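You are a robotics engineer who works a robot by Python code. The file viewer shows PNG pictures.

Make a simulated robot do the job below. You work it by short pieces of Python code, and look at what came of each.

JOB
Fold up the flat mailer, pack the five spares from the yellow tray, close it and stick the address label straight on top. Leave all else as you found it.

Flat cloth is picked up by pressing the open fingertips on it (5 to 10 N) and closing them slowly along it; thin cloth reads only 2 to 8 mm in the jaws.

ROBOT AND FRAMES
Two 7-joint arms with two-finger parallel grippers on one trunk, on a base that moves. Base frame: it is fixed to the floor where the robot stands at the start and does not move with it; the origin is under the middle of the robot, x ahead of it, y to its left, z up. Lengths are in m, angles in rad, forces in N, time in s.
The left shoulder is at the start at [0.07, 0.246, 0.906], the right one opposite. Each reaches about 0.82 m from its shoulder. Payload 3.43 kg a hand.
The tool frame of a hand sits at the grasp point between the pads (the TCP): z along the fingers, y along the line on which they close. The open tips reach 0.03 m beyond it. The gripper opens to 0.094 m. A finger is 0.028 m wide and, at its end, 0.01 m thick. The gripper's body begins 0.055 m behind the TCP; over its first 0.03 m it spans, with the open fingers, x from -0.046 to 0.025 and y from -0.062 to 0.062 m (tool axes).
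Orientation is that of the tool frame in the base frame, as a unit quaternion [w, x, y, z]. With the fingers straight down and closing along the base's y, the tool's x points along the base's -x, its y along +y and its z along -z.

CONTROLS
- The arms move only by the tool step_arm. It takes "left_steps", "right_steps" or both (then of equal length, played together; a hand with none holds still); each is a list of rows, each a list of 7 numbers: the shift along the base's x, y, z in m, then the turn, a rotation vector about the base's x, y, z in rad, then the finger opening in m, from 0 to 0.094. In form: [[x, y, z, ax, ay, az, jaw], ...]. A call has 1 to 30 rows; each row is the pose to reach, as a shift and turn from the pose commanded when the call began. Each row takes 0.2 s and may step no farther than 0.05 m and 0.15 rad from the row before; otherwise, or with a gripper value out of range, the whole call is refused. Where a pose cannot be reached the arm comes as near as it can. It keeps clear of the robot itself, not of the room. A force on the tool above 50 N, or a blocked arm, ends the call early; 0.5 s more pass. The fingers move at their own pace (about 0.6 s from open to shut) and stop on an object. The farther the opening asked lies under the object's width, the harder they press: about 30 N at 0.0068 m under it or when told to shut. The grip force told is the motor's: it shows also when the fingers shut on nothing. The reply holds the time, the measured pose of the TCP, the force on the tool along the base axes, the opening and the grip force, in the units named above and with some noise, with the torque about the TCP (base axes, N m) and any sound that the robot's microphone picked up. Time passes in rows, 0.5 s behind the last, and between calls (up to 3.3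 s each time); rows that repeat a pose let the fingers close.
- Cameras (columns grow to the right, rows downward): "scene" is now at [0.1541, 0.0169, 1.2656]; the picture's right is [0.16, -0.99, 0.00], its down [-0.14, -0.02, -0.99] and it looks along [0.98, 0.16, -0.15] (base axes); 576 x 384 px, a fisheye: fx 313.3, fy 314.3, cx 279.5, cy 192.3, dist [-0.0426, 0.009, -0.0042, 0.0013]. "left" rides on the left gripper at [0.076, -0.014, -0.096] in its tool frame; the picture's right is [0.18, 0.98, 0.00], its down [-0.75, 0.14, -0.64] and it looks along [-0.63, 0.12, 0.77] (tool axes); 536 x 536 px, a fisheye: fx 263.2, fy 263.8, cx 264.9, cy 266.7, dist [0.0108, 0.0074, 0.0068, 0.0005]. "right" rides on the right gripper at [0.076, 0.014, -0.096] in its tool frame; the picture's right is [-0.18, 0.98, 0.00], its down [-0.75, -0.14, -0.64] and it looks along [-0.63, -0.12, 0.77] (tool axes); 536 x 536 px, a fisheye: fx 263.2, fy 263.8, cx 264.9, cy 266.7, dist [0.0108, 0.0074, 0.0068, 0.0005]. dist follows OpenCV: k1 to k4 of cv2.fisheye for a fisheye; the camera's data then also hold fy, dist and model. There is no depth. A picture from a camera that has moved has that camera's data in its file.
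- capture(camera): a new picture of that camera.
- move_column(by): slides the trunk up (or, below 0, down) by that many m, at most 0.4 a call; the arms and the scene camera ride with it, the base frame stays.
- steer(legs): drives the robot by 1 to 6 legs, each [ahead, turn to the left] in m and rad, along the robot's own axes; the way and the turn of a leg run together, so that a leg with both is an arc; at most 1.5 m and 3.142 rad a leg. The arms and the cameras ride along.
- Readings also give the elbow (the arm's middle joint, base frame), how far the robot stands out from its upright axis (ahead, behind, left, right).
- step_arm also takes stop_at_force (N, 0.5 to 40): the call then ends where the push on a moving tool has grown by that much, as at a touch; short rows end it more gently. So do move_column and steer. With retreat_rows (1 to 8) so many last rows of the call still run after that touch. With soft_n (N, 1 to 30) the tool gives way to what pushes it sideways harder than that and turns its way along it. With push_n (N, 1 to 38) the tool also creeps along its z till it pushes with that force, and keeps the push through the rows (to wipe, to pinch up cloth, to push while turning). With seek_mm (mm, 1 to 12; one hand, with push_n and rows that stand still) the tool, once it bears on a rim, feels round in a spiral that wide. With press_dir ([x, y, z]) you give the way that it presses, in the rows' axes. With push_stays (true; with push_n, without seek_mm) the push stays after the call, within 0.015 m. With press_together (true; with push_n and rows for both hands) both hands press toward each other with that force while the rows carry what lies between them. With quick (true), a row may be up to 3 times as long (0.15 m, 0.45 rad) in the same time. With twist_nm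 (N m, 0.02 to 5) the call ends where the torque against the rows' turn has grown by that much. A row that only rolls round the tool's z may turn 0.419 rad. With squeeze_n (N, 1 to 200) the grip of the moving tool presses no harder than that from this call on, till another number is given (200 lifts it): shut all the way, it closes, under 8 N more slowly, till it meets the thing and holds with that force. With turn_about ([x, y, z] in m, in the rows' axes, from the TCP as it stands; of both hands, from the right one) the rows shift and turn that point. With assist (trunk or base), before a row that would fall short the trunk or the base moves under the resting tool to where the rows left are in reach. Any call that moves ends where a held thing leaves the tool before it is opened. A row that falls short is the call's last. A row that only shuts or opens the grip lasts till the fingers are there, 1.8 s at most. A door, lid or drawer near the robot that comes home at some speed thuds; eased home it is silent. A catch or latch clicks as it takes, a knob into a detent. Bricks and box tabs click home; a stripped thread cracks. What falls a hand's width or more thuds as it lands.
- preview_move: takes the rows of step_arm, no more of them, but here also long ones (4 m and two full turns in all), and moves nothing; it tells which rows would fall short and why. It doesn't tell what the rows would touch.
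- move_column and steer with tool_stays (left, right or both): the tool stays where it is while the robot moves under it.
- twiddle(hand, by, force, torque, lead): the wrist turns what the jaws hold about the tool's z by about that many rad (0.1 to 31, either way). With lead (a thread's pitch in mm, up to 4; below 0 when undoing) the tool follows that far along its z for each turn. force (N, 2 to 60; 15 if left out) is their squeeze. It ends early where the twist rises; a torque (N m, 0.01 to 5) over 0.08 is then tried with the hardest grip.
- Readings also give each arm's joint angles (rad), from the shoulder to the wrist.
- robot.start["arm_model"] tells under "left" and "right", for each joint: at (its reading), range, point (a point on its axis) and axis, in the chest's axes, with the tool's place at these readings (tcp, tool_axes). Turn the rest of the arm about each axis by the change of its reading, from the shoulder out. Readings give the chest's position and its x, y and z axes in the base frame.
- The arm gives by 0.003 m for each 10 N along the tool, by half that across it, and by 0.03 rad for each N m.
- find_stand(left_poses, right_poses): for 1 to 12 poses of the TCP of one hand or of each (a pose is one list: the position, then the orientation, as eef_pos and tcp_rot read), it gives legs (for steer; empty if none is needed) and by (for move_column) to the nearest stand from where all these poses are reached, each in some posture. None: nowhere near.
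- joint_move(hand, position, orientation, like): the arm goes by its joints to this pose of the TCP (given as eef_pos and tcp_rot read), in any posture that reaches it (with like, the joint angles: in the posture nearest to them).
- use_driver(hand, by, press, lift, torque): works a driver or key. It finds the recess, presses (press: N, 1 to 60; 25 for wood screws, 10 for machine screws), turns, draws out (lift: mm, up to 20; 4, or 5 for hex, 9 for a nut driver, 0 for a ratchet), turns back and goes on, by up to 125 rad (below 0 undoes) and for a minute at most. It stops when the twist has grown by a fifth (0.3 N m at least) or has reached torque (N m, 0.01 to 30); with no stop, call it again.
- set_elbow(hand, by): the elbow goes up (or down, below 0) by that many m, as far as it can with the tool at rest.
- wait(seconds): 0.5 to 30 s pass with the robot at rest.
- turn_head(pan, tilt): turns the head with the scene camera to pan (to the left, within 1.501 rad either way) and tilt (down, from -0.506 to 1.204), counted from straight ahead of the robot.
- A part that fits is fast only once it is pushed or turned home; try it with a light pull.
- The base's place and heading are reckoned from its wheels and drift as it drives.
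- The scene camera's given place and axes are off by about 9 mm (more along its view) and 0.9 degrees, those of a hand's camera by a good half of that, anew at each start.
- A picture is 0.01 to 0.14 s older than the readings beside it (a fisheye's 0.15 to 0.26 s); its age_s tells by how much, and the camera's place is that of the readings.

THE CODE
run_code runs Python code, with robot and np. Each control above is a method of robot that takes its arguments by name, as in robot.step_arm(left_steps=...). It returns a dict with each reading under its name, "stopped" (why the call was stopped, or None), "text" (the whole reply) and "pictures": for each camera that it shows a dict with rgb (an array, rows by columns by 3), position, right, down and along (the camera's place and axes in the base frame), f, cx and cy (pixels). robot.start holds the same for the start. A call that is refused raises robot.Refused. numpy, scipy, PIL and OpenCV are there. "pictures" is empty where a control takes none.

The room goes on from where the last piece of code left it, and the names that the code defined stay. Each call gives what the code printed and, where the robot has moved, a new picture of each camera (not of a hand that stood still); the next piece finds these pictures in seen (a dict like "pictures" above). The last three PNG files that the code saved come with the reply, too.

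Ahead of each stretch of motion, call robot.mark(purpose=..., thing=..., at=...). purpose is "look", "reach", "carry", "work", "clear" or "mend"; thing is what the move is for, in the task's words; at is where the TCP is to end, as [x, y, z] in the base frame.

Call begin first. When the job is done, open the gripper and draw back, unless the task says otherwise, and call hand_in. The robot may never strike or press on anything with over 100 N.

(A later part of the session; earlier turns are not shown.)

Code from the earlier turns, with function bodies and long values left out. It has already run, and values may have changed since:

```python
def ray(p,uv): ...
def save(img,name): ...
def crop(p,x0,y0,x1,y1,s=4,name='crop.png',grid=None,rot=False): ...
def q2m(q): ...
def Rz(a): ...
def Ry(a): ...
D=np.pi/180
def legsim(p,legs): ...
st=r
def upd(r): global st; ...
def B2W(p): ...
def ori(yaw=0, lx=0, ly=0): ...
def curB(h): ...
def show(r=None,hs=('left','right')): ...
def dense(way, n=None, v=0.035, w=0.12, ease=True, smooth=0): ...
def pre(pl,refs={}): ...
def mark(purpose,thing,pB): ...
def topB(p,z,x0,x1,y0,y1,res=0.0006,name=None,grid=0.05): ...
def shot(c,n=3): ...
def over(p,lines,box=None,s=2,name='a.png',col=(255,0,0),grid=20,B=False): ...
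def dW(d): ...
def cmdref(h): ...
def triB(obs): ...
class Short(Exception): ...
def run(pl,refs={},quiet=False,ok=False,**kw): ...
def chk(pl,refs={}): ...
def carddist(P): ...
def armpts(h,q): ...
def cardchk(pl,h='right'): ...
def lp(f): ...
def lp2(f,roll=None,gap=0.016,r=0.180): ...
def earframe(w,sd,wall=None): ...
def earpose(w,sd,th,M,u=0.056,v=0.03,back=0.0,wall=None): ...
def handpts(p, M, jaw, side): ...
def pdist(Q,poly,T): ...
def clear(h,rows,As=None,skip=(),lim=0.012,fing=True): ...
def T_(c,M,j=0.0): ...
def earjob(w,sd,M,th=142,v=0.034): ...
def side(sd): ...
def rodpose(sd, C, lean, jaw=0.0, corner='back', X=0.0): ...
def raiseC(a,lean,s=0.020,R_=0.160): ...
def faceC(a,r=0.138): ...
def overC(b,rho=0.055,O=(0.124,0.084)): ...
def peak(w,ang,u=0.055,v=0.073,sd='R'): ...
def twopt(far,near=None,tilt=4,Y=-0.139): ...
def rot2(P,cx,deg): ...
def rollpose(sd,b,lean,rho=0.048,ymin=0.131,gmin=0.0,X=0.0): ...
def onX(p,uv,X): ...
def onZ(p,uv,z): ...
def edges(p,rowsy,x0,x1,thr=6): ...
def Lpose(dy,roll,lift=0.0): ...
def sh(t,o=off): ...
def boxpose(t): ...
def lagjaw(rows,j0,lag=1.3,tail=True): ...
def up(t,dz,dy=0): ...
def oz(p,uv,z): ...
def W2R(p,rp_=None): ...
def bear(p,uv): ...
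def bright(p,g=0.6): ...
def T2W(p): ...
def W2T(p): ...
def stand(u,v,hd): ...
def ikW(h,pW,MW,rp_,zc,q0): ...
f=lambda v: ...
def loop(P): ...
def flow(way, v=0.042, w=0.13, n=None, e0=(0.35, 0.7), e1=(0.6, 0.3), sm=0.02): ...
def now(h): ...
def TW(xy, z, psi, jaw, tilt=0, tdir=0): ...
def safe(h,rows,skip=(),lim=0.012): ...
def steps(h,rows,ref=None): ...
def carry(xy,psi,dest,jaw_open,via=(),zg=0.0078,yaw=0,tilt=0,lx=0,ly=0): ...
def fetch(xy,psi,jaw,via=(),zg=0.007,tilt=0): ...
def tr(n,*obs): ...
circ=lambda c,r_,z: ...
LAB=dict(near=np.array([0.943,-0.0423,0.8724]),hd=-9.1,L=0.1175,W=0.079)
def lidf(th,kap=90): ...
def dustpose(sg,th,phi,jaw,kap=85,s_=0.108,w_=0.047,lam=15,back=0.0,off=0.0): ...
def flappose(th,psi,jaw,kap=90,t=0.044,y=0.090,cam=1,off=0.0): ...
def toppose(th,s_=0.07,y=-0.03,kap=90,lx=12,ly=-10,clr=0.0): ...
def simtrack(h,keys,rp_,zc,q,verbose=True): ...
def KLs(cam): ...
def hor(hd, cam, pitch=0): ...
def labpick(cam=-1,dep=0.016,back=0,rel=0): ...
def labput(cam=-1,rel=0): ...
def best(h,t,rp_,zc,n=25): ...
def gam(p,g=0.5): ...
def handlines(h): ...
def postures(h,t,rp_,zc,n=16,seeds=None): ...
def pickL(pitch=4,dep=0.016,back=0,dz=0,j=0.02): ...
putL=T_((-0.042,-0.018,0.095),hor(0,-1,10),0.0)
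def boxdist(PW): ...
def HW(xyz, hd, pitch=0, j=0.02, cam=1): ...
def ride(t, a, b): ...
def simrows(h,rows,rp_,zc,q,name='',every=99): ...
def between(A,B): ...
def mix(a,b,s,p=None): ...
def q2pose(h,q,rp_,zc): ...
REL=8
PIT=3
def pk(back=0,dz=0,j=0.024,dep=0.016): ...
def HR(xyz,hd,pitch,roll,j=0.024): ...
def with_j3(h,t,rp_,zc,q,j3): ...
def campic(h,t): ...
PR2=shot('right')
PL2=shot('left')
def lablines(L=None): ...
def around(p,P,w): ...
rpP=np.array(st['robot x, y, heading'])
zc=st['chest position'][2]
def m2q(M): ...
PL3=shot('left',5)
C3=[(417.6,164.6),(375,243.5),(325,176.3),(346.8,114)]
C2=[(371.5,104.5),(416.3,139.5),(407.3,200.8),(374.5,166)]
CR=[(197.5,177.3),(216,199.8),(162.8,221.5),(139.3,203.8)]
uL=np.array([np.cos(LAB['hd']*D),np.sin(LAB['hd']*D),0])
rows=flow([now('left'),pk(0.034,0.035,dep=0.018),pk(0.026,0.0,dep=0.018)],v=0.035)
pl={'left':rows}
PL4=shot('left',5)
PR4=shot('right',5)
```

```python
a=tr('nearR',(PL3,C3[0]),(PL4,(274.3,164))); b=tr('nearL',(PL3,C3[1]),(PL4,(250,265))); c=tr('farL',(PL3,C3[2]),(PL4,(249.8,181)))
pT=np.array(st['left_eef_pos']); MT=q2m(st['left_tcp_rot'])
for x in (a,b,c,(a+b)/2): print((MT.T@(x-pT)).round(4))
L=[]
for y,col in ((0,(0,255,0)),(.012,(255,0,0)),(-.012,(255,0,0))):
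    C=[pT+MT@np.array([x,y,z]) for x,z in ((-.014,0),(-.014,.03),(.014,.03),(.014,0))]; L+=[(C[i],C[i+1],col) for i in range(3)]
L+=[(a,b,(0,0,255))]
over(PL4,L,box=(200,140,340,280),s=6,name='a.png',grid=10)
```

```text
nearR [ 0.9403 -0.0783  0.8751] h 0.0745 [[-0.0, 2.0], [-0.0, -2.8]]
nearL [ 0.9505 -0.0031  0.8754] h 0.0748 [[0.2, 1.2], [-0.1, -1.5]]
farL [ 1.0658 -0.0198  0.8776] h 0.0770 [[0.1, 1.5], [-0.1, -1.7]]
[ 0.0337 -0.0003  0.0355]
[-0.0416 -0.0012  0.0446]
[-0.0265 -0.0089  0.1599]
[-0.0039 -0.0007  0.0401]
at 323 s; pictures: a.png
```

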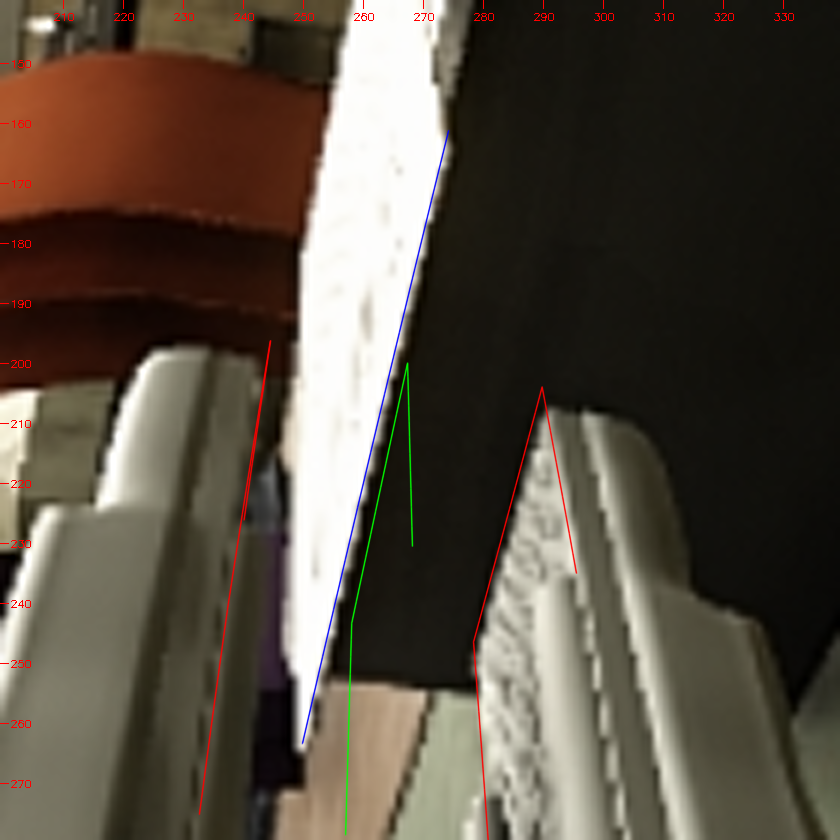

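```python
t0=now('left'); d=t0[1][:,2].copy(); d[2]=0; d/=np.linalg.norm(d)
rows=[(t0[0]+d*0.0275*s+[0,0,0.0004*s],t0[1],j) for s,j in ((0.3,0.024),(0.7,0.021),(0.93,0.017),(1,0.013),(1,0.013),(1,0.0),(1,0.0))]
mark('reach','address label',rows[-1][0]); run({'left':rows},squeeze_n=200)
PL5=shot('left',5); PR5=shot('right',5)
crop(PL5,190,90,340,290,5,'a.png',10); crop(PR5,110,120,310,260,5,'b.png',10)
```

```text
t 325.3 stopped: None
left tcp [ 0.2355 -0.2398  0.0761] tip [ 0.2655 -0.2389  0.0748] z [ 0.999  0.029 -0.043] y [-0.043  0.003 -0.999] F [-1.   0.5  5.9] M [ 0.14 -0.27  0.03] gap 0.0003 30.0
    q [1.138, 0.045, 1.002, 0.979, -0.717, 1.571, 0.26] elb [-0.062 -0.018  0.303]
  >> left joints allow a turn about the tool's z of: [3.665, -2.967]
at 325 s; pictures: scene, left, a.png, b.png
```

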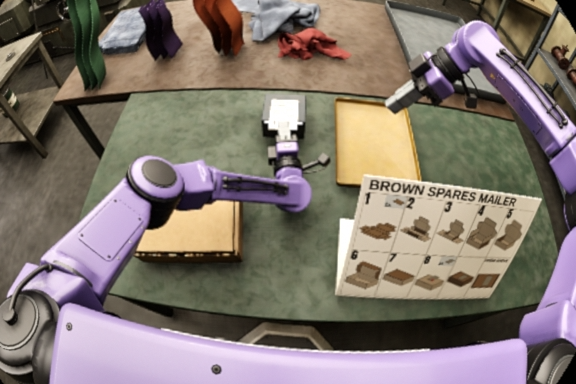

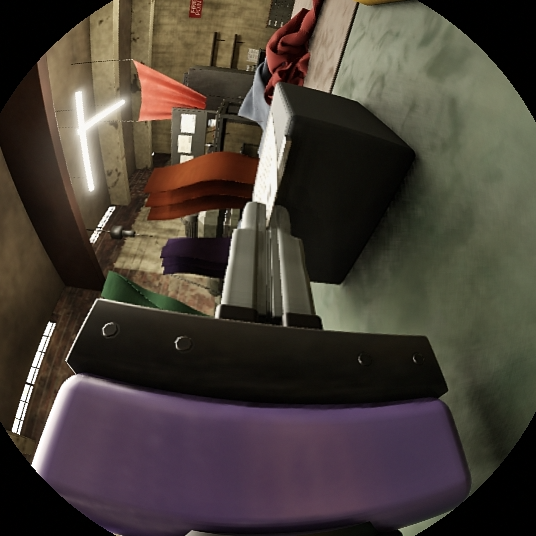

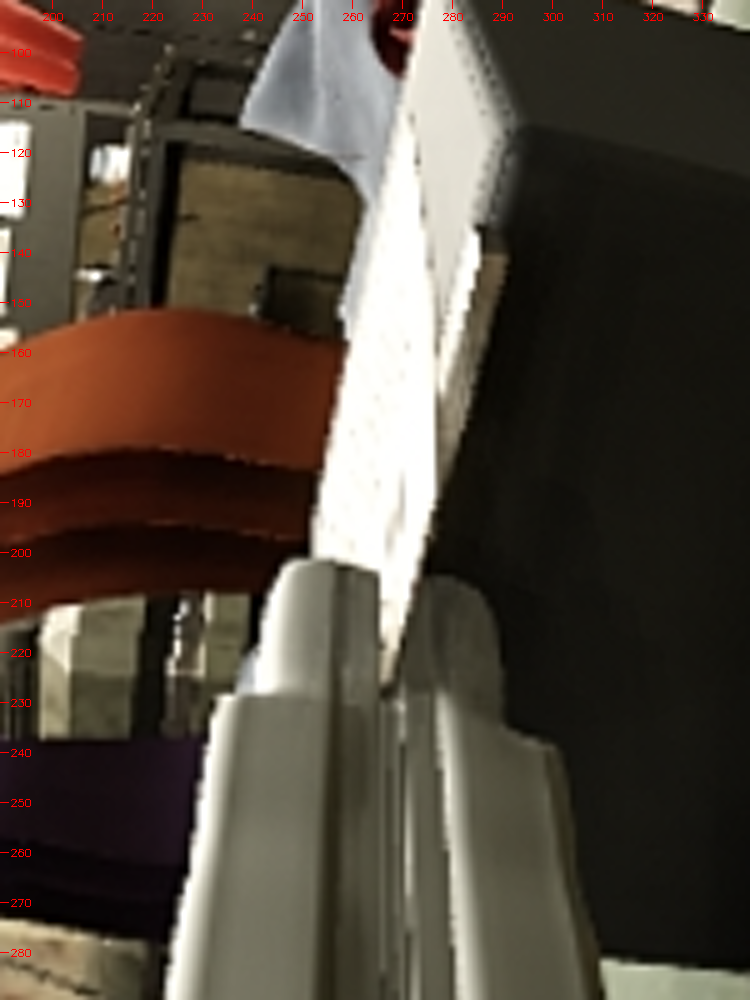

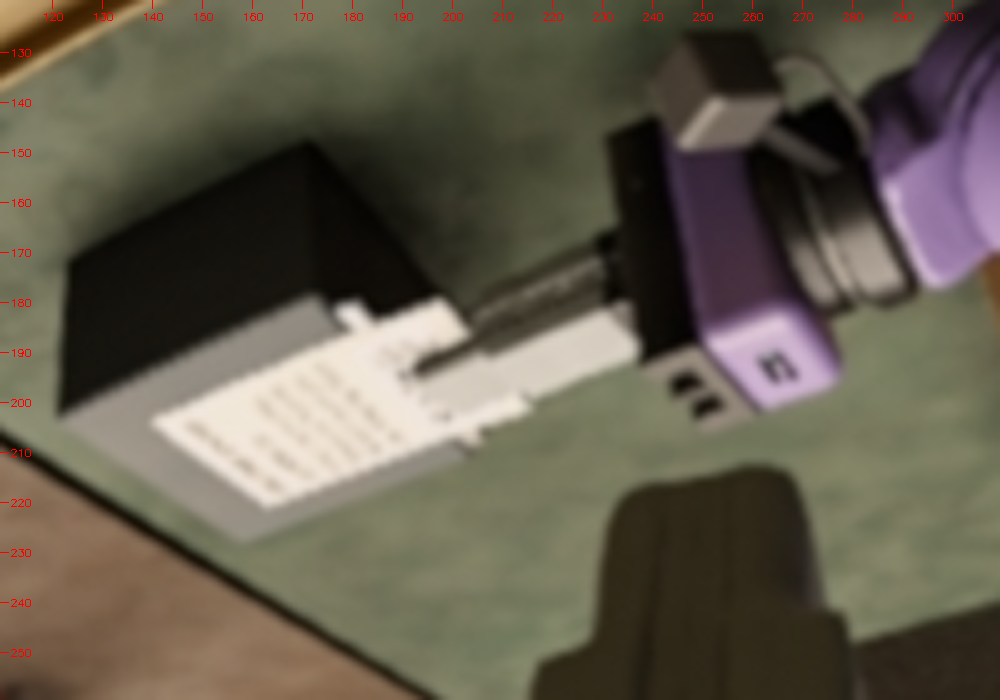

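```python
p0,M0_=cmdref('left')
rows=[(p0-d*b+[0,0,z],M0_,0.0) for b,z in ((0.002,0.003),(0.007,0.008),(0.014,0.016),(0.02,0.026))]
mark('carry','address label',putL[0]); run({'left':rows},refs={'left':(p0,M0_)},stop_at_force=16)
PL6=shot('left',5); PR6=shot('right',5); PS6=shot('scene',3)
crop(PL6,190,90,340,290,5,'a.png',10); crop(PR6,110,120,310,260,5,'b.png',10); crop(PS6,240,70,340,170,8,'c.png',10)
```

```text
t 327.1 stopped: None
left tcp [ 0.2147 -0.24    0.0997] tip [ 0.2447 -0.2391  0.0981] z [ 0.998  0.029 -0.054] y [-0.054 -0.002 -0.999] F [-0.5 -0.4 -0.5] M [-0.01 -0.02 -0.05] gap 0.0003 29.6
    q [1.206, 0.119, 1.012, 1.189, -0.742, 1.696, 0.159] elb [-0.048  0.003  0.324]
  >> left joints allow a turn about the tool's z of: [3.665, -3.142]
at 327 s; pictures: scene, left, a.png, b.png, c.png
```

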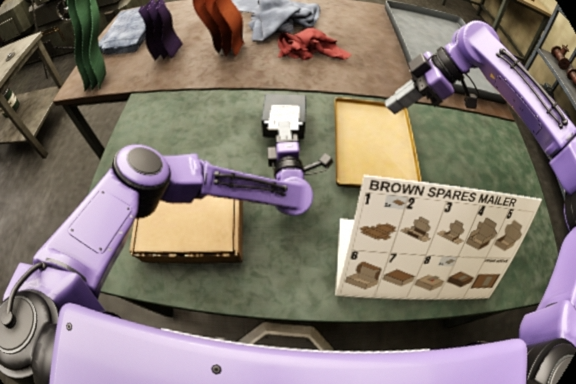

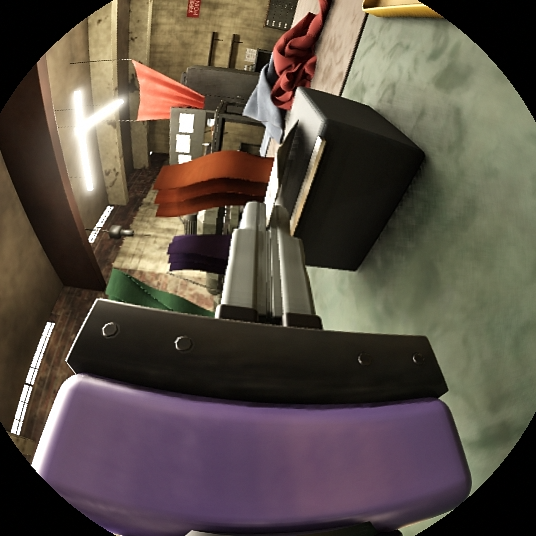

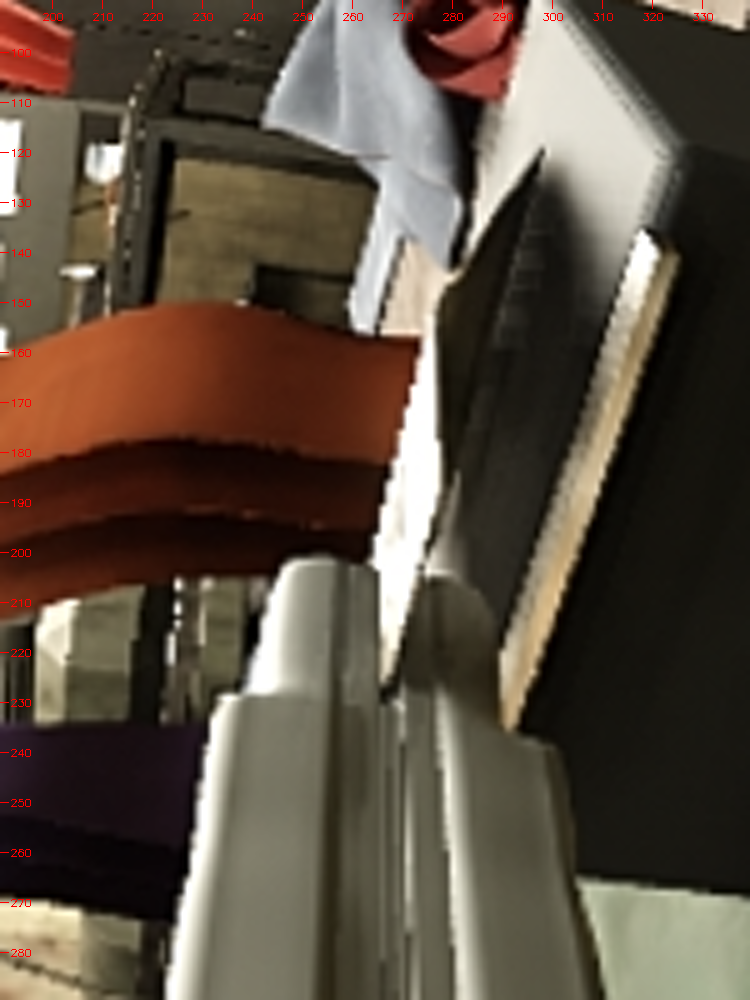

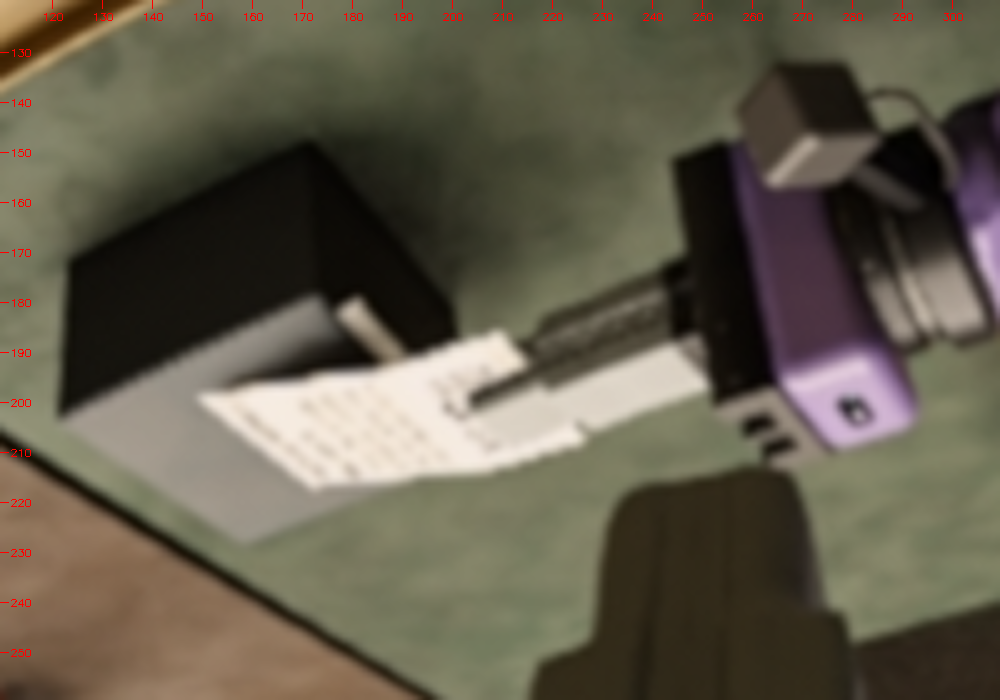

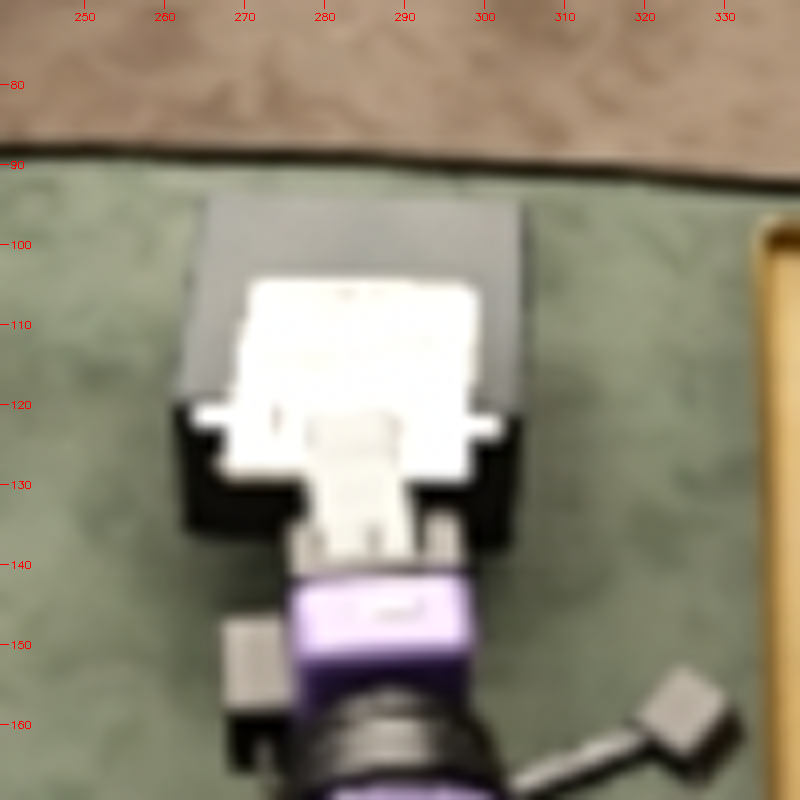

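```python
l0=now('left'); tipW=B2W(l0[0]+l0[1][:,2]*.03); print(tipW)
carry=HW((0.905,-0.02,1.0),LAB['hd']+REL-8,PIT,0.0,cam=-1)
rows=flow([l0,mix(l0,carry,0.4,l0[0]+[-0.008,0.002,0.055]),carry],v=0.03)
rpP=np.array(st['robot x, y, heading']); zc=st['chest position'][2]
qc,PA=simrows('left',rows,rpP,zc,np.array(st['left_joint angles']),'lift'); print(steps('left',rows))
LEG2=(-0.045,0.355); rpQ=legsim(rpP,[LEG2]); print(rpQ)
for s in (.33,.66,1):
    rp=legsim(rpP,[(LEG2[0]*s,LEG2[1]*s)]); t=ride(carry,rpP,rp); simrows('left',[t],rp,zc,qc,'turn'); simrows('right',[ride(now('right'),rpP,rp)],rp,zc,np.array(st['right_joint angles']),'turn')
print('after turn tip',t[0]+t[1][:,2]*.03,t[1][:,2])
putL=T_((-0.04,-0.022,0.096),hor(7,-1,10),0.0); hov=T_((-0.02,-0.022,0.16),hor(7,-1,3),0.0)
rr=flow([t,hov,putL]); qq,_=simrows('left',rr,rpQ,zc,qc,'put',3)
pre({'left':[carry]+[ride(x,rpQ,rpP) for x in rr+[T_((-0.085,-0.027,0.10),hor(7,-1,10),0.02)]]})
```

```text
[ 0.9424 -0.0431  0.8987]
lift left 6 q [ 1.48  0.4   0.99  1.76 -0.78  1.78  0.03] arm-card 0.155 arm-box 0.103 hand-card 0.096 hand-box 0.061 ikerr 0.0002 elb [0.68 0.29 1.2 ]
(np.float64(0.028910587168174108), 0.040069864913207964)
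[0.2333 0.0261 0.165 ]
turn left 1 q [ 1.48  0.4   0.99  1.76 -0.78  1.78  0.03] arm-card 0.219 arm-box 0.129 hand-card 0.138 hand-box 0.060 ikerr 0.0002 elb [0.63 0.34 1.2 ]
turn right 1 q [ 1.56  0.84  1.64  1.41 -0.55 -1.63 -0.47] arm-card 0.183 arm-box 0.535 hand-card 0.129 hand-box 0.317 ikerr 0.0000 elb [ 0.52 -0.43  1.24]
turn left 1 q [ 1.48  0.4   0.99  1.76 -0.78  1.78  0.03] arm-card 0.263 arm-box 0.128 hand-card 0.185 hand-box 0.059 ikerr 0.0002 elb [0.58 0.38 1.2 ]
turn right 1 q [ 1.56  0.84  1.64  1.41 -0.55 -1.63 -0.47] arm-card 0.181 arm-box 0.492 hand-card 0.128 hand-box 0.271 ikerr 0.0000 elb [ 0.55 -0.4   1.24]
turn left 1 q [ 1.48  0.4   0.99  1.76 -0.78  1.78  0.03] arm-card 0.308 arm-box 0.128 hand-card 0.234 hand-box 0.059 ikerr 0.0002 elb [0.52 0.41 1.2 ]
turn right 1 q [ 1.56  0.84  1.64  1.41 -0.55 -1.63 -0.47] arm-card 0.179 arm-box 0.452 hand-card 0.139 hand-box 0.232 ikerr 0.0000 elb [ 0.59 -0.36  1.24]
after turn tip [0.1292 0.0007 0.1994] [ 0.9693  0.2402 -0.0523]
     2 [ 1.48  0.44  0.88  1.96 -0.97  1.99 -0.03] [0.315 0.128 0.22  0.04 ]
     5 [ 1.38  0.42  0.73  2.09 -1.22  2.22 -0.1 ] [0.331 0.172 0.219 0.027]
put left 8 q [ 1.33  0.4   0.72  2.05 -1.18  2.18 -0.05] arm-card 0.308 arm-box 0.123 hand-card 0.217 hand-box 0.003 ikerr 0.0001 elb [0.5  0.42 1.15]
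every row is in reach
at 327 s; pictures: scene
```

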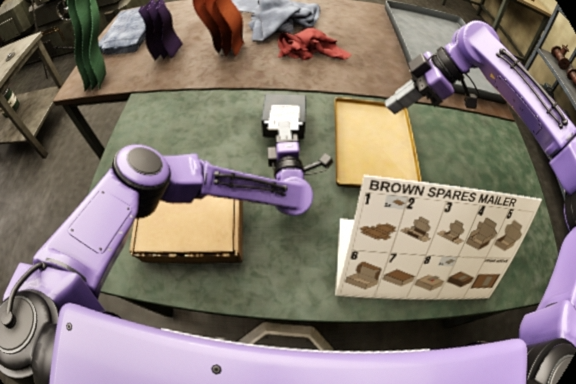

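```python
mark('carry','address label',putL[0]); run({'left':rows})
PL7=shot('left',3); PR7=shot('right',3); PS7=shot('scene',3); st7=dict(st)
assert st['left_finger_gap']<0.002
r=upd(robot.steer(legs=[list(LEG2)])); show(r); print(r['robot x, y, heading'],r['chest position'])
PL8=shot('left',5); PR8=shot('right',5); PS8=shot('scene',5); st8=dict(st)
crop(PL8,190,90,400,290,5,'a.png',10); crop(PR7,110,140,330,300,5,'b.png',10)
```

```text
t 328.7 stopped: None
left tcp [ 0.1786 -0.2155  0.2007] tip [ 0.2084 -0.2188  0.1992] z [ 0.993 -0.108 -0.05 ] y [-0.05   0.004 -0.999] F [ 0.3 -0.2 -0.6] M [ 0.03 -0.01 -0.01] gap 0.0003 29.3
    q [1.492, 0.403, 0.983, 1.768, -0.778, 1.785, 0.03] elb [-0.03   0.08   0.403]
  >> left joints allow a turn about the tool's z of: [3.316, -3.316]
t 331.0 stopped: None
left tcp [ 0.1009 -0.0049  0.2015] tip [0.1299 0.0026 0.1999] z [ 0.967  0.248 -0.051] y [-0.049 -0.014 -0.999] F [ 0.3  0.1 -0.1] M [-0.04  0.01 -0.03] gap 0.0003 29.6
    q [1.492, 0.401, 0.983, 1.768, -0.778, 1.789, 0.03] elb [-0.197  0.199  0.401]
right tcp [ 0.13   -0.2535  0.3052] tip [ 0.1248 -0.2371  0.2806] z [-0.175  0.544 -0.82 ] y [-0.982 -0.158  0.104] F [ 0.4 -0.5  0.4] M [-0.01  0.02  0.  ] gap 0.0 5.4
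    q [1.564, 0.836, 1.641, 1.419, -0.555, -1.621, -0.466] elb [-0.092 -0.575  0.44 ]
[0.2354, 0.0253, 0.168] [0.2359, 0.0247, 1.2401]
at 331 s; pictures: scene, right, left, a.png, b.png
```

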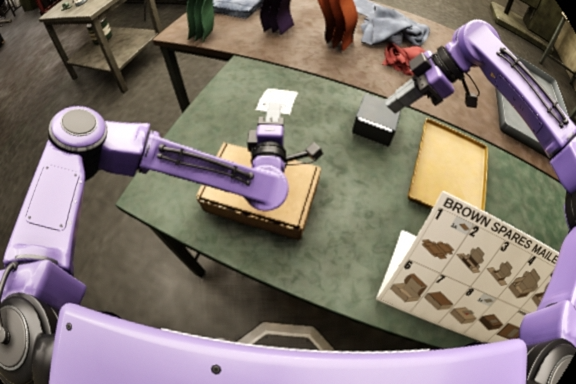

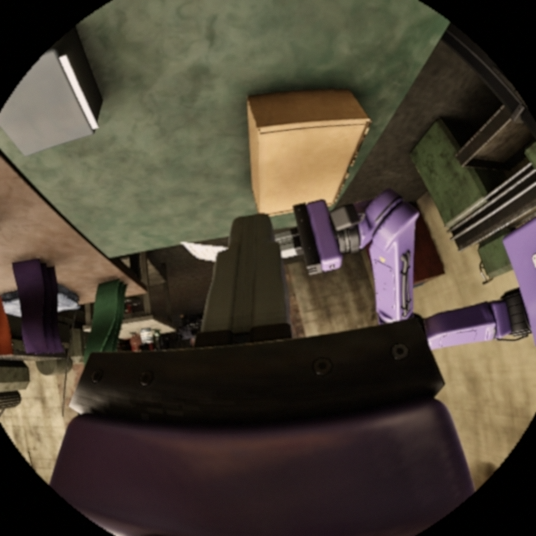

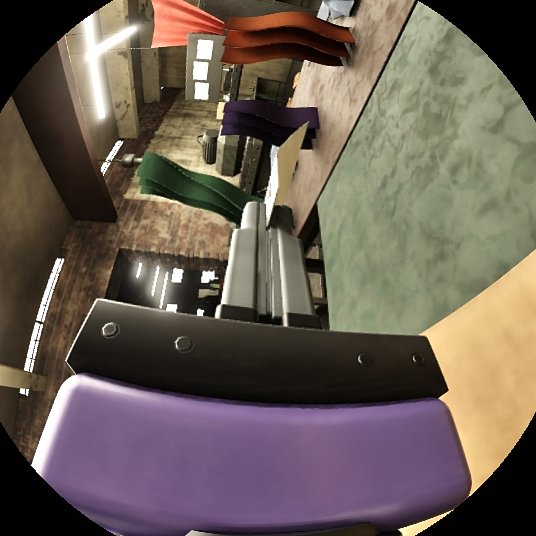

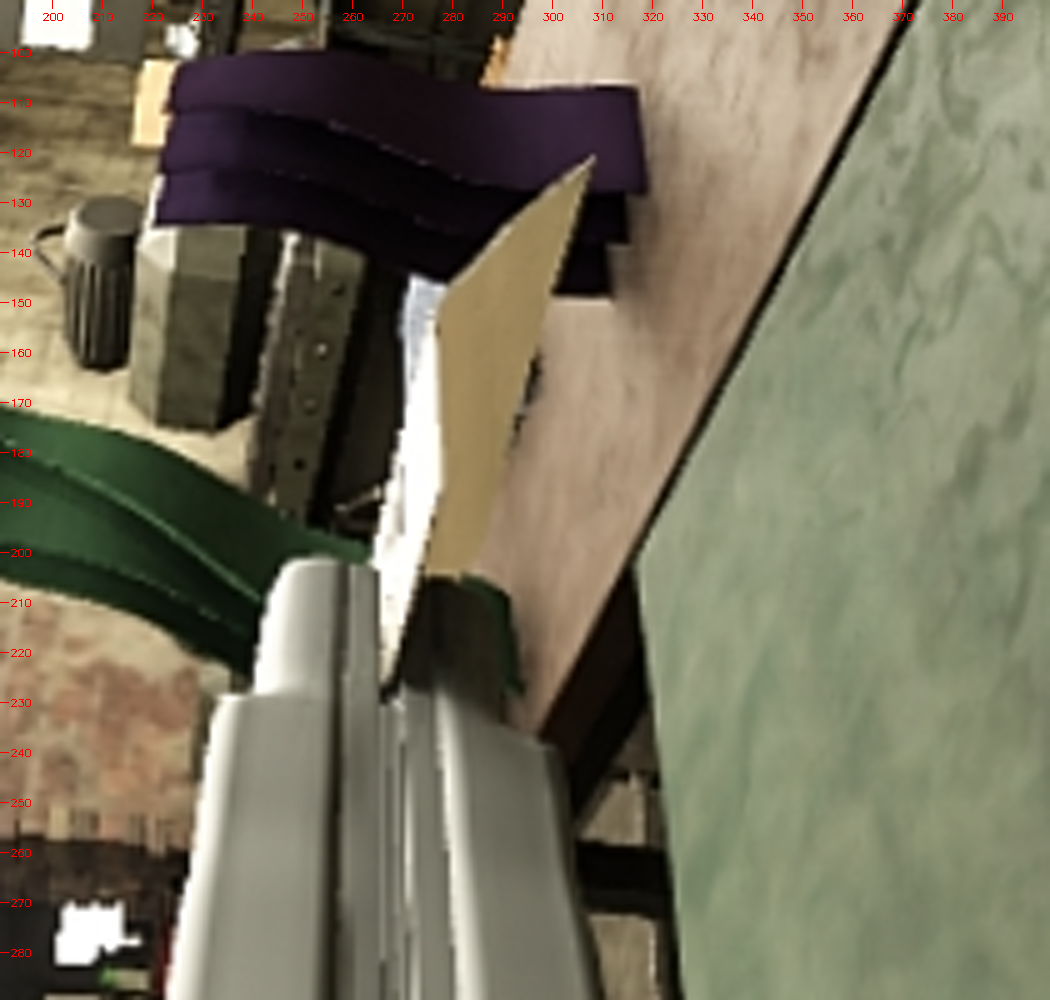

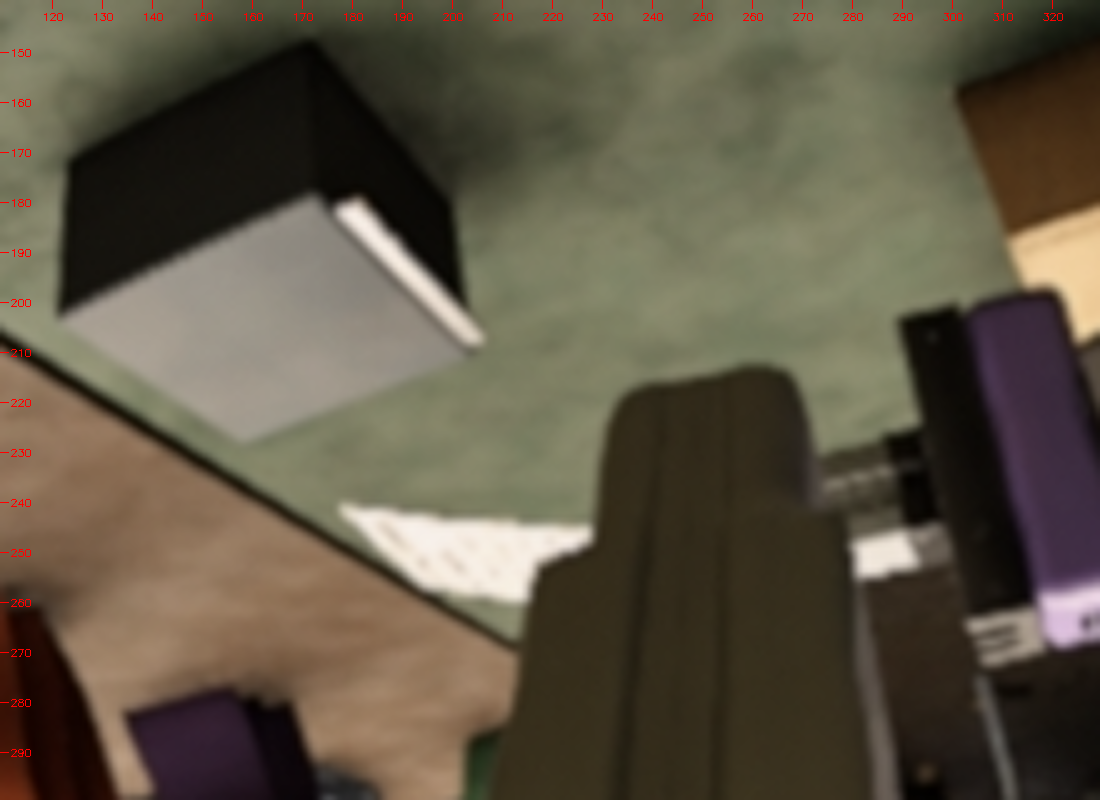

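```python
crop(PS8,240,75,320,135,14,'a.png',5)
crop(PR8,170,225,240,275,14,'b.png',5)
a=topB(PS8,0.0805,-0.14,0.13,-0.17,0.17,res=0.0005); b=topB(PR8,0.0805,-0.14,0.13,-0.17,0.17,res=0.0005); save(np.hstack([a,b]),'c.png')
```

```text
at 331 s; pictures: a.png, b.png, c.png
```

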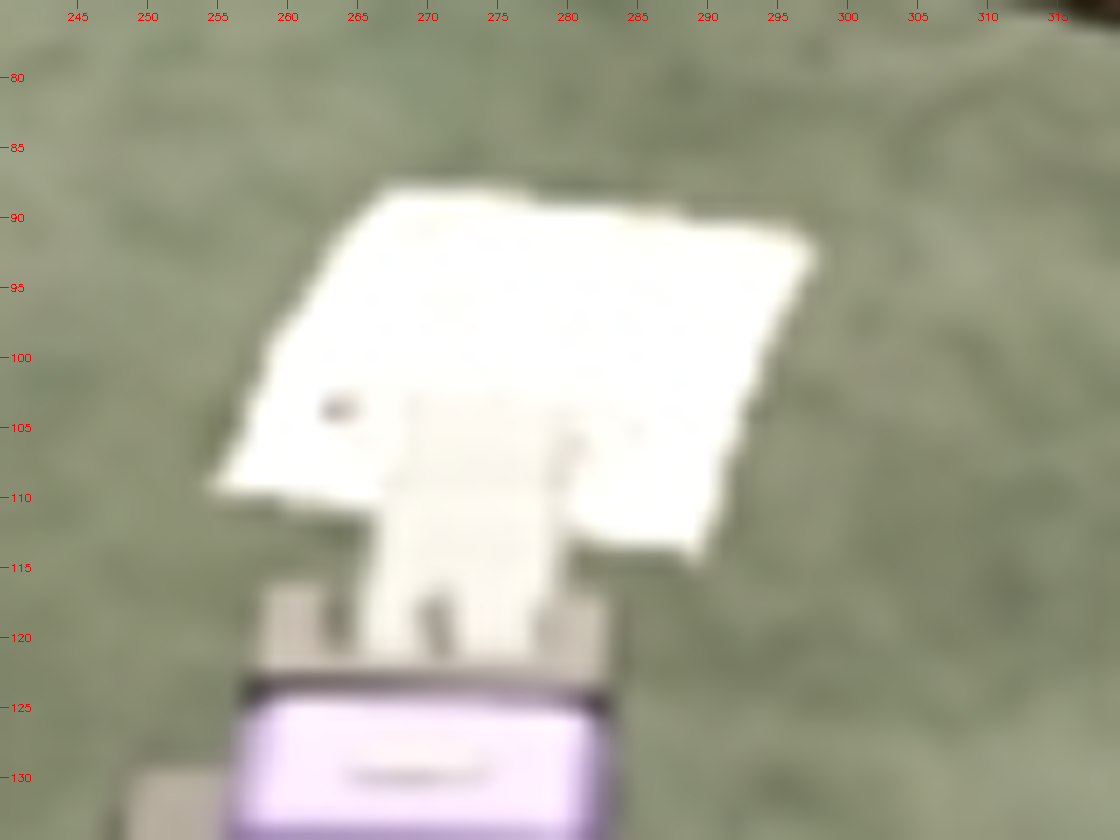

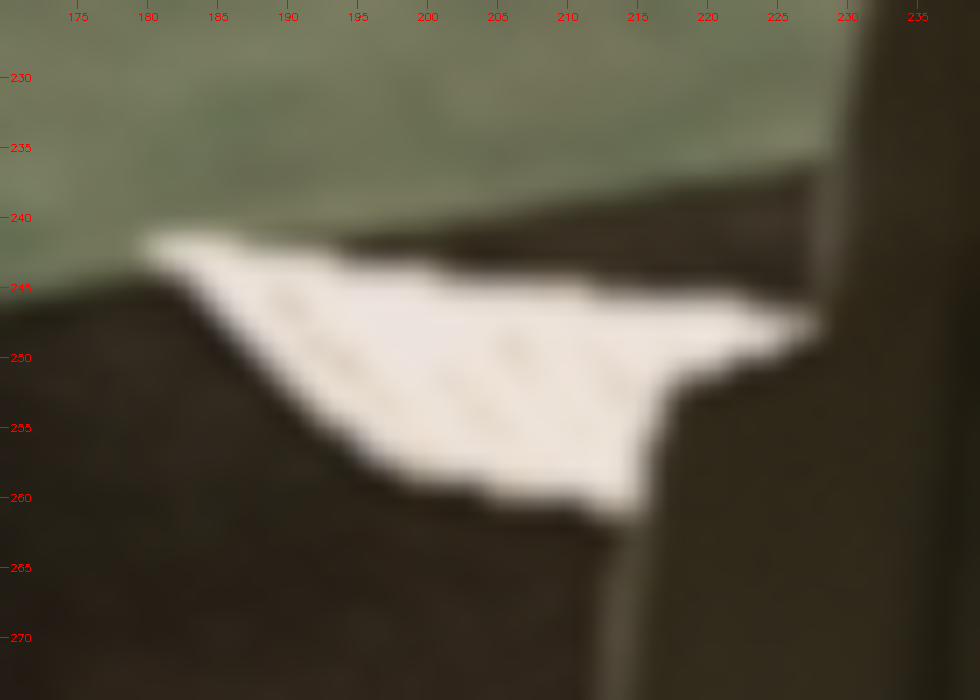

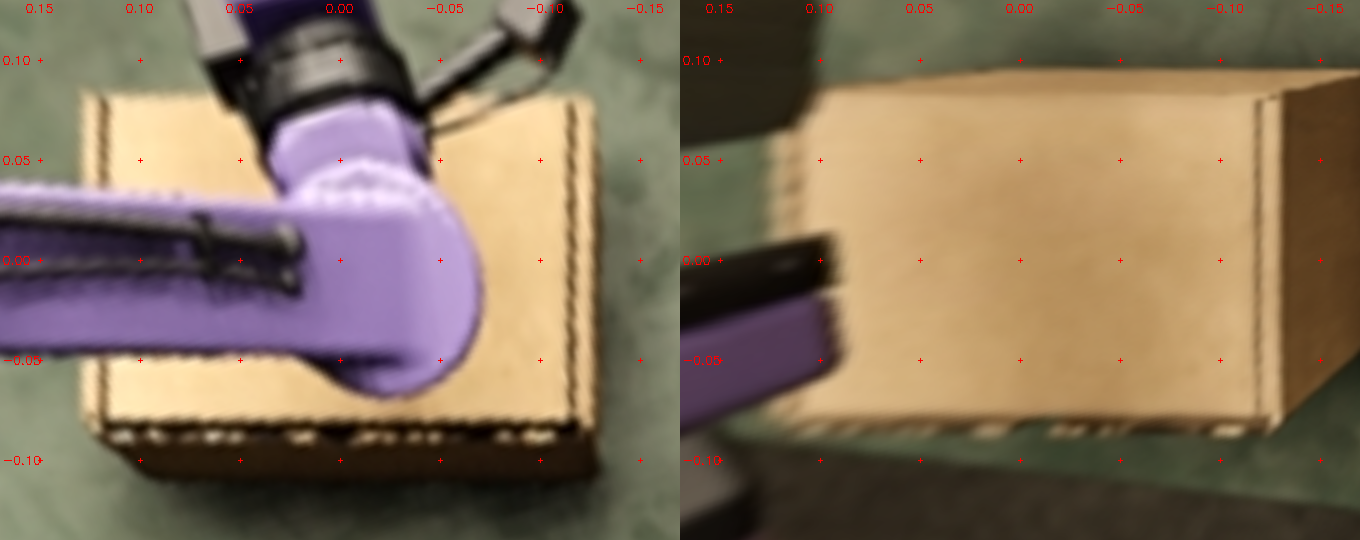

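```python
pT=np.array(st['left_eef_pos']); MT=q2m(st['left_tcp_rot']); tl=lambda x:(MT.T@(x-pT)).round(4)
fr=tr('farR',(PS8,(297.8,91.4)),(PL8,(308.4,120.5)),(PR8,(178.8,241.7))); print(tl(fr))
fr2=tr('farR SL',(PS8,(297.8,91.4)),(PL8,(308.4,120.5))); print(tl(fr2))
fl=tr('farL',(PS8,(266.9,87.8)),(PR8,(197.5,258.8))); print(tl(fl))
def onplane(p,uv,y):
    d_=ray(p,uv)[0]; s=(y-(p['position']-pT)@MT[:,1])/(d_@MT[:,1]); return p['position']+s*d_
for nm,uv,y in [('nearR',(289.2,114.2),0),('nearL',(254.8,109.4),0),('farR',(297.8,91.4),tl(fr)[1]),('farL',(266.9,87.8),tl(fr)[1]),('tipL',(268.8,102.6),-.01),('tipR',(280.5,104),-.01)]:
    print(nm,tl(onplane(PS8,uv,y)))
print('L cam nearR',tl(onplane(PL8,(266.6,228),0)),'kink',tl(onplane(PL8,(277.5,185),0)),tl(onplane(PL8,(277,151),0)))
```

```text
farR [0.9291 0.1707 0.9715] h 0.1709 [[0.0, 0.2], [1.3, -0.1], [-0.0, 0.9]]
[0.0507 0.0248 0.114 ]
farR SL [0.9284 0.1707 0.9726] h 0.1720 [[-0.0, 0.0], [0.0, -0.1]]
[0.0505 0.0237 0.1133]
farL [0.9221 0.2484 0.9721] h 0.1715 [[-0.0, 0.1], [-0.1, 0.1]]
[-0.0268  0.0236  0.1233]
nearR [0.0333 0.     0.0033]
nearL [-0.0432 -0.      0.0156]
farR [0.0506 0.0248 0.1146]
farL [-0.027   0.0248  0.1251]
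tipL [-0.0129 -0.01    0.0283]
tipR [ 0.0132 -0.01    0.0248]
L cam nearR [ 0.0034 -0.      0.0233] kink [ 0.0294 -0.      0.0191] [ 0.0358 -0.      0.0554]
at 331 s; pictures: none, as the robot has not moved
```

```python
PL8b=shot('left',12)
a=crop(PL8b,255,110,320,235,8,None,10); b=crop(PL6,255,110,320,235,8,None,10); save(np.hstack([a,b]),'a.png')
# right edge of the label, cut with its vertical plane in the tool frame
ang=8.3*D; e0=np.array([0.0333,0,0.0063]); nrm=np.array([np.cos(ang),0,-np.sin(ang)])
def onside(p,uv):
    o=MT.T@(p['position']-pT); d_=MT.T@ray(p,uv)[0]; s=((e0-o)@nrm)/(d_@nrm); x=o+s*d_-e0; return round(float(x@[np.sin(ang),0,np.cos(ang)]),4),round(float(x[1]),4)
for uv in [(266.6,228),(277.5,185),(277,160),(277,151),(283,143),(290,134.5),(299,127.5),(308.4,120.5)]: print(uv,onside(PL8b,uv))
```

```text
(266.6, 228) (-0.0265, -0.0053)
(277.5, 185) (0.0022, -0.0013)
(277, 160) (0.0265, -0.0013)
(277, 151) (0.0379, -0.0011)
(283, 143) (0.0515, 0.0025)
(290, 134.5) (0.0693, 0.0076)
(299, 127.5) (0.0889, 0.0151)
(308.4, 120.5) (0.1142, 0.0249)
at 331 s; pictures: a.png
```

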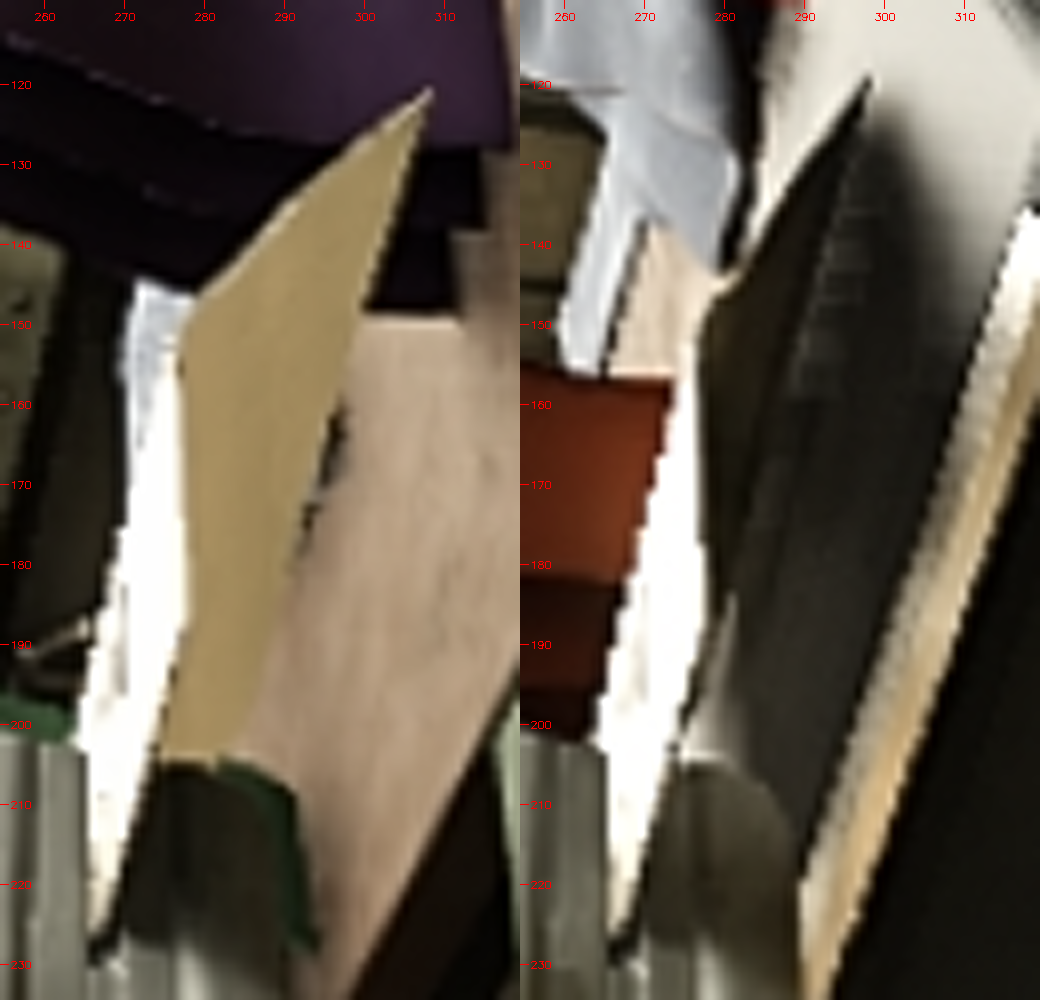

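```python
ZL=0.082; YL=-0.017; XF=0.061; ANGL=8.3; PP=10
def layL(h1,pitch=PP,dx=0,dy=0,dyaw=0,j=0.0):
    hh=min(h1,0.0378); reach=min(np.sqrt(0.0793**2-hh**2),0.0783)
    M=Rz(dyaw*D)@Ry(pitch*D)@hor(ANGL,-1,0)
    far=np.array([XF+dx,YL+dy,0]); c=far+Rz(dyaw*D)@np.array([-reach-0.0212*np.cos(pitch*D),-0.0024,ZL+h1+0.0212*np.sin(pitch*D)])
    return T_(c,M,j)
rpQ=np.array(st['robot x, y, heading']); zc=st['chest position'][2]
l0=now('left'); r0=now('right'); hov=layL(0.05)
rowsL=flow([l0,mix(l0,hov,0.55,(0.0,-0.016,0.185)),mix(l0,hov,0.9,(-0.05,-0.023,0.162)),hov],v=0.034)
hovR=T_((0.045,-0.085,0.135),ori(90,6,-22),0.0)
rowsR=flow([r0,mix(r0,hovR,0.55,(0.085,-0.165,0.235)),hovR],n=len(rowsL))
qL,PA=simrows('left',rowsL,rpQ,zc,np.array(st['left_joint angles']),'hover'); qR,PB=simrows('right',rowsR,rpQ,zc,np.array(st['right_joint angles']),'hover')
print('between',between(PA,PB),steps('left',rowsL),steps('right',rowsR)); clear('left',rowsL); clear('right',rowsR)
print('far end z',[round(float((p+M@np.array([.012,.024,.122]))[2]),3) for p,M,j in rowsL], (hov[0]+hov[1]@np.array([.012,.024,.122])).round(4))
lay=[layL(h) for h in (0.04,0.03,0.02,0.0105)]; qL2,PA2=simrows('left',lay,rpQ,zc,qL,'lay'); clear('left',lay)
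for X in (0.041,0.002,-0.038):
    t=T_((X,YL+0.013,0.087),ori(90,6,-22),0.0); qR,PB2=simrows('right',dense([hovR,t]),rpQ,zc,qR,'press'); print('  between',between(PA2[-1:],PB2[-1:]))
pre({'left':rowsL+lay,'right':rowsR+[T_((X,YL+0.013,0.087),ori(90,6,-22),0.0) for X in (0.041,0.041,0.002,0.002)]})
```

```text
hover left 8 q [ 1.44  0.42  0.74  2.15 -1.11  2.21 -0.12] arm-card 0.308 arm-box 0.128 hand-card 0.221 hand-box 0.028 ikerr 0.0001 elb [0.51 0.42 1.18]
hover right 8 q [ 1.47  0.46  1.42  1.5  -1.06 -1.23 -0.08] arm-card 0.117 arm-box 0.258 hand-card 0.113 hand-box 0.046 ikerr 0.0002 elb [ 0.63 -0.26  1.21]
between 0.07252542251693708 (np.float64(0.030031306901459165), 0.03060796190235144) (np.float64(0.03830710264327004), 0.0408236700954386)
far end z [0.169, 0.164, 0.157, 0.149, 0.137, 0.12, 0.104, 0.096] [ 0.0576 -0.018   0.0959]
lay left 4 q [ 1.35  0.38  0.7   2.05 -1.17  2.23 -0.08] arm-card 0.325 arm-box 0.171 hand-card 0.216 hand-box 0.003 ikerr 0.0002 elb [0.51 0.41 1.16]
row 3 ['fing-Lid 0.005', 'fing-Flap 0.007']
press right 4 q [ 1.37  0.16  1.41  1.18 -1.11 -1.17 -0.12] arm-card 0.104 arm-box 0.207 hand-card 0.154 hand-box 0.000 ikerr 0.0000 elb [ 0.63 -0.18  1.18]
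  between 0.06337363577908504
press right 4 q [ 1.39  0.2   1.37  1.35 -1.18 -1.12  0.01] arm-card 0.105 arm-box 0.207 hand-card 0.151 hand-box 0.000 ikerr 0.0000 elb [ 0.63 -0.19  1.18]
  between 0.025165586330691447
press right 5 q [ 1.41  0.23  1.33  1.5  -1.27 -1.07  0.15] arm-card 0.108 arm-box 0.207 hand-card 0.147 hand-box 0.000 ikerr 0.0000 elb [ 0.63 -0.2   1.19]
  between 0.003944595264470538
every row is in reach
at 331 s; pictures: scene
```

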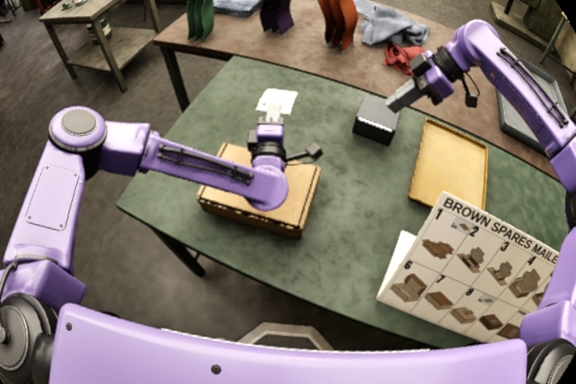

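```python
mark('carry','address label',layL(0.0105)[0]); run({'left':rowsL,'right':rowsR})
print('card',carddist(armpts('right',np.array(st['right_joint angles']))),st['chest position'])
PL9=shot('left',5); PR9=shot('right',5); PS9=shot('scene',8)
pT=np.array(st['left_eef_pos']); MT=q2m(st['left_tcp_rot'])
tgt=[(XF,YL+.039),(XF,YL-.039),(XF-.119,YL-.039),(XF-.119,YL+.039)]
def rect(c,z,col): return [((*c[i],z),(*c[(i+1)%4],z),col) for i in range(4)]
lidr=rect([(.082,.1147),(.082,-.1147),(-.08,-.1147),(-.08,.1147)],ZL,(0,255,0))
over(PS9,lidr+rect(tgt,ZL,(255,0,0)),box=(190,130,330,250),s=8,name='a.png',B=True,grid=10)
over(PL9,lidr+rect(tgt,ZL,(255,0,0)),box=(220,60,420,290),s=4,name='b.png',B=True,grid=10)
over(PR9,lidr+rect(tgt,ZL,(255,0,0)),box=(150,100,450,340),s=4,name='c.png',B=True,grid=20)
```

```text
t 333.0 stopped: None
left tcp [-0.0597 -0.0228  0.1403] tip [-0.0305 -0.0184  0.1351] z [ 0.974  0.15  -0.172] y [-0.174  0.003 -0.985] F [ 0.3 -0.6 -0.2] M [-0.03 -0.01  0.01] gap 0.0003 30.1
    q [1.438, 0.421, 0.735, 2.147, -1.11, 2.21, -0.12] elb [-0.206  0.206  0.382]
right tcp [ 0.0466 -0.0967  0.163 ] tip [ 0.0434 -0.0856  0.1353] z [-0.106  0.371 -0.922] y [-0.994 -0.04   0.098] F [0.1 0.8 0.7] M [ 0.01  0.02 -0.02] gap 0.0 5.4
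    q [1.473, 0.457, 1.408, 1.499, -1.061, -1.216, -0.082] elb [-0.059 -0.47   0.411]
  >> left joints allow a turn about the tool's z of: [2.967, -3.316] | right joints allow a turn about the tool's z of: [4.363, -2.967]
card 0.11859046544581586 [0.2352, 0.0242, 1.242]
at 333 s; pictures: scene, right, left, a.png, b.png, c.png
```

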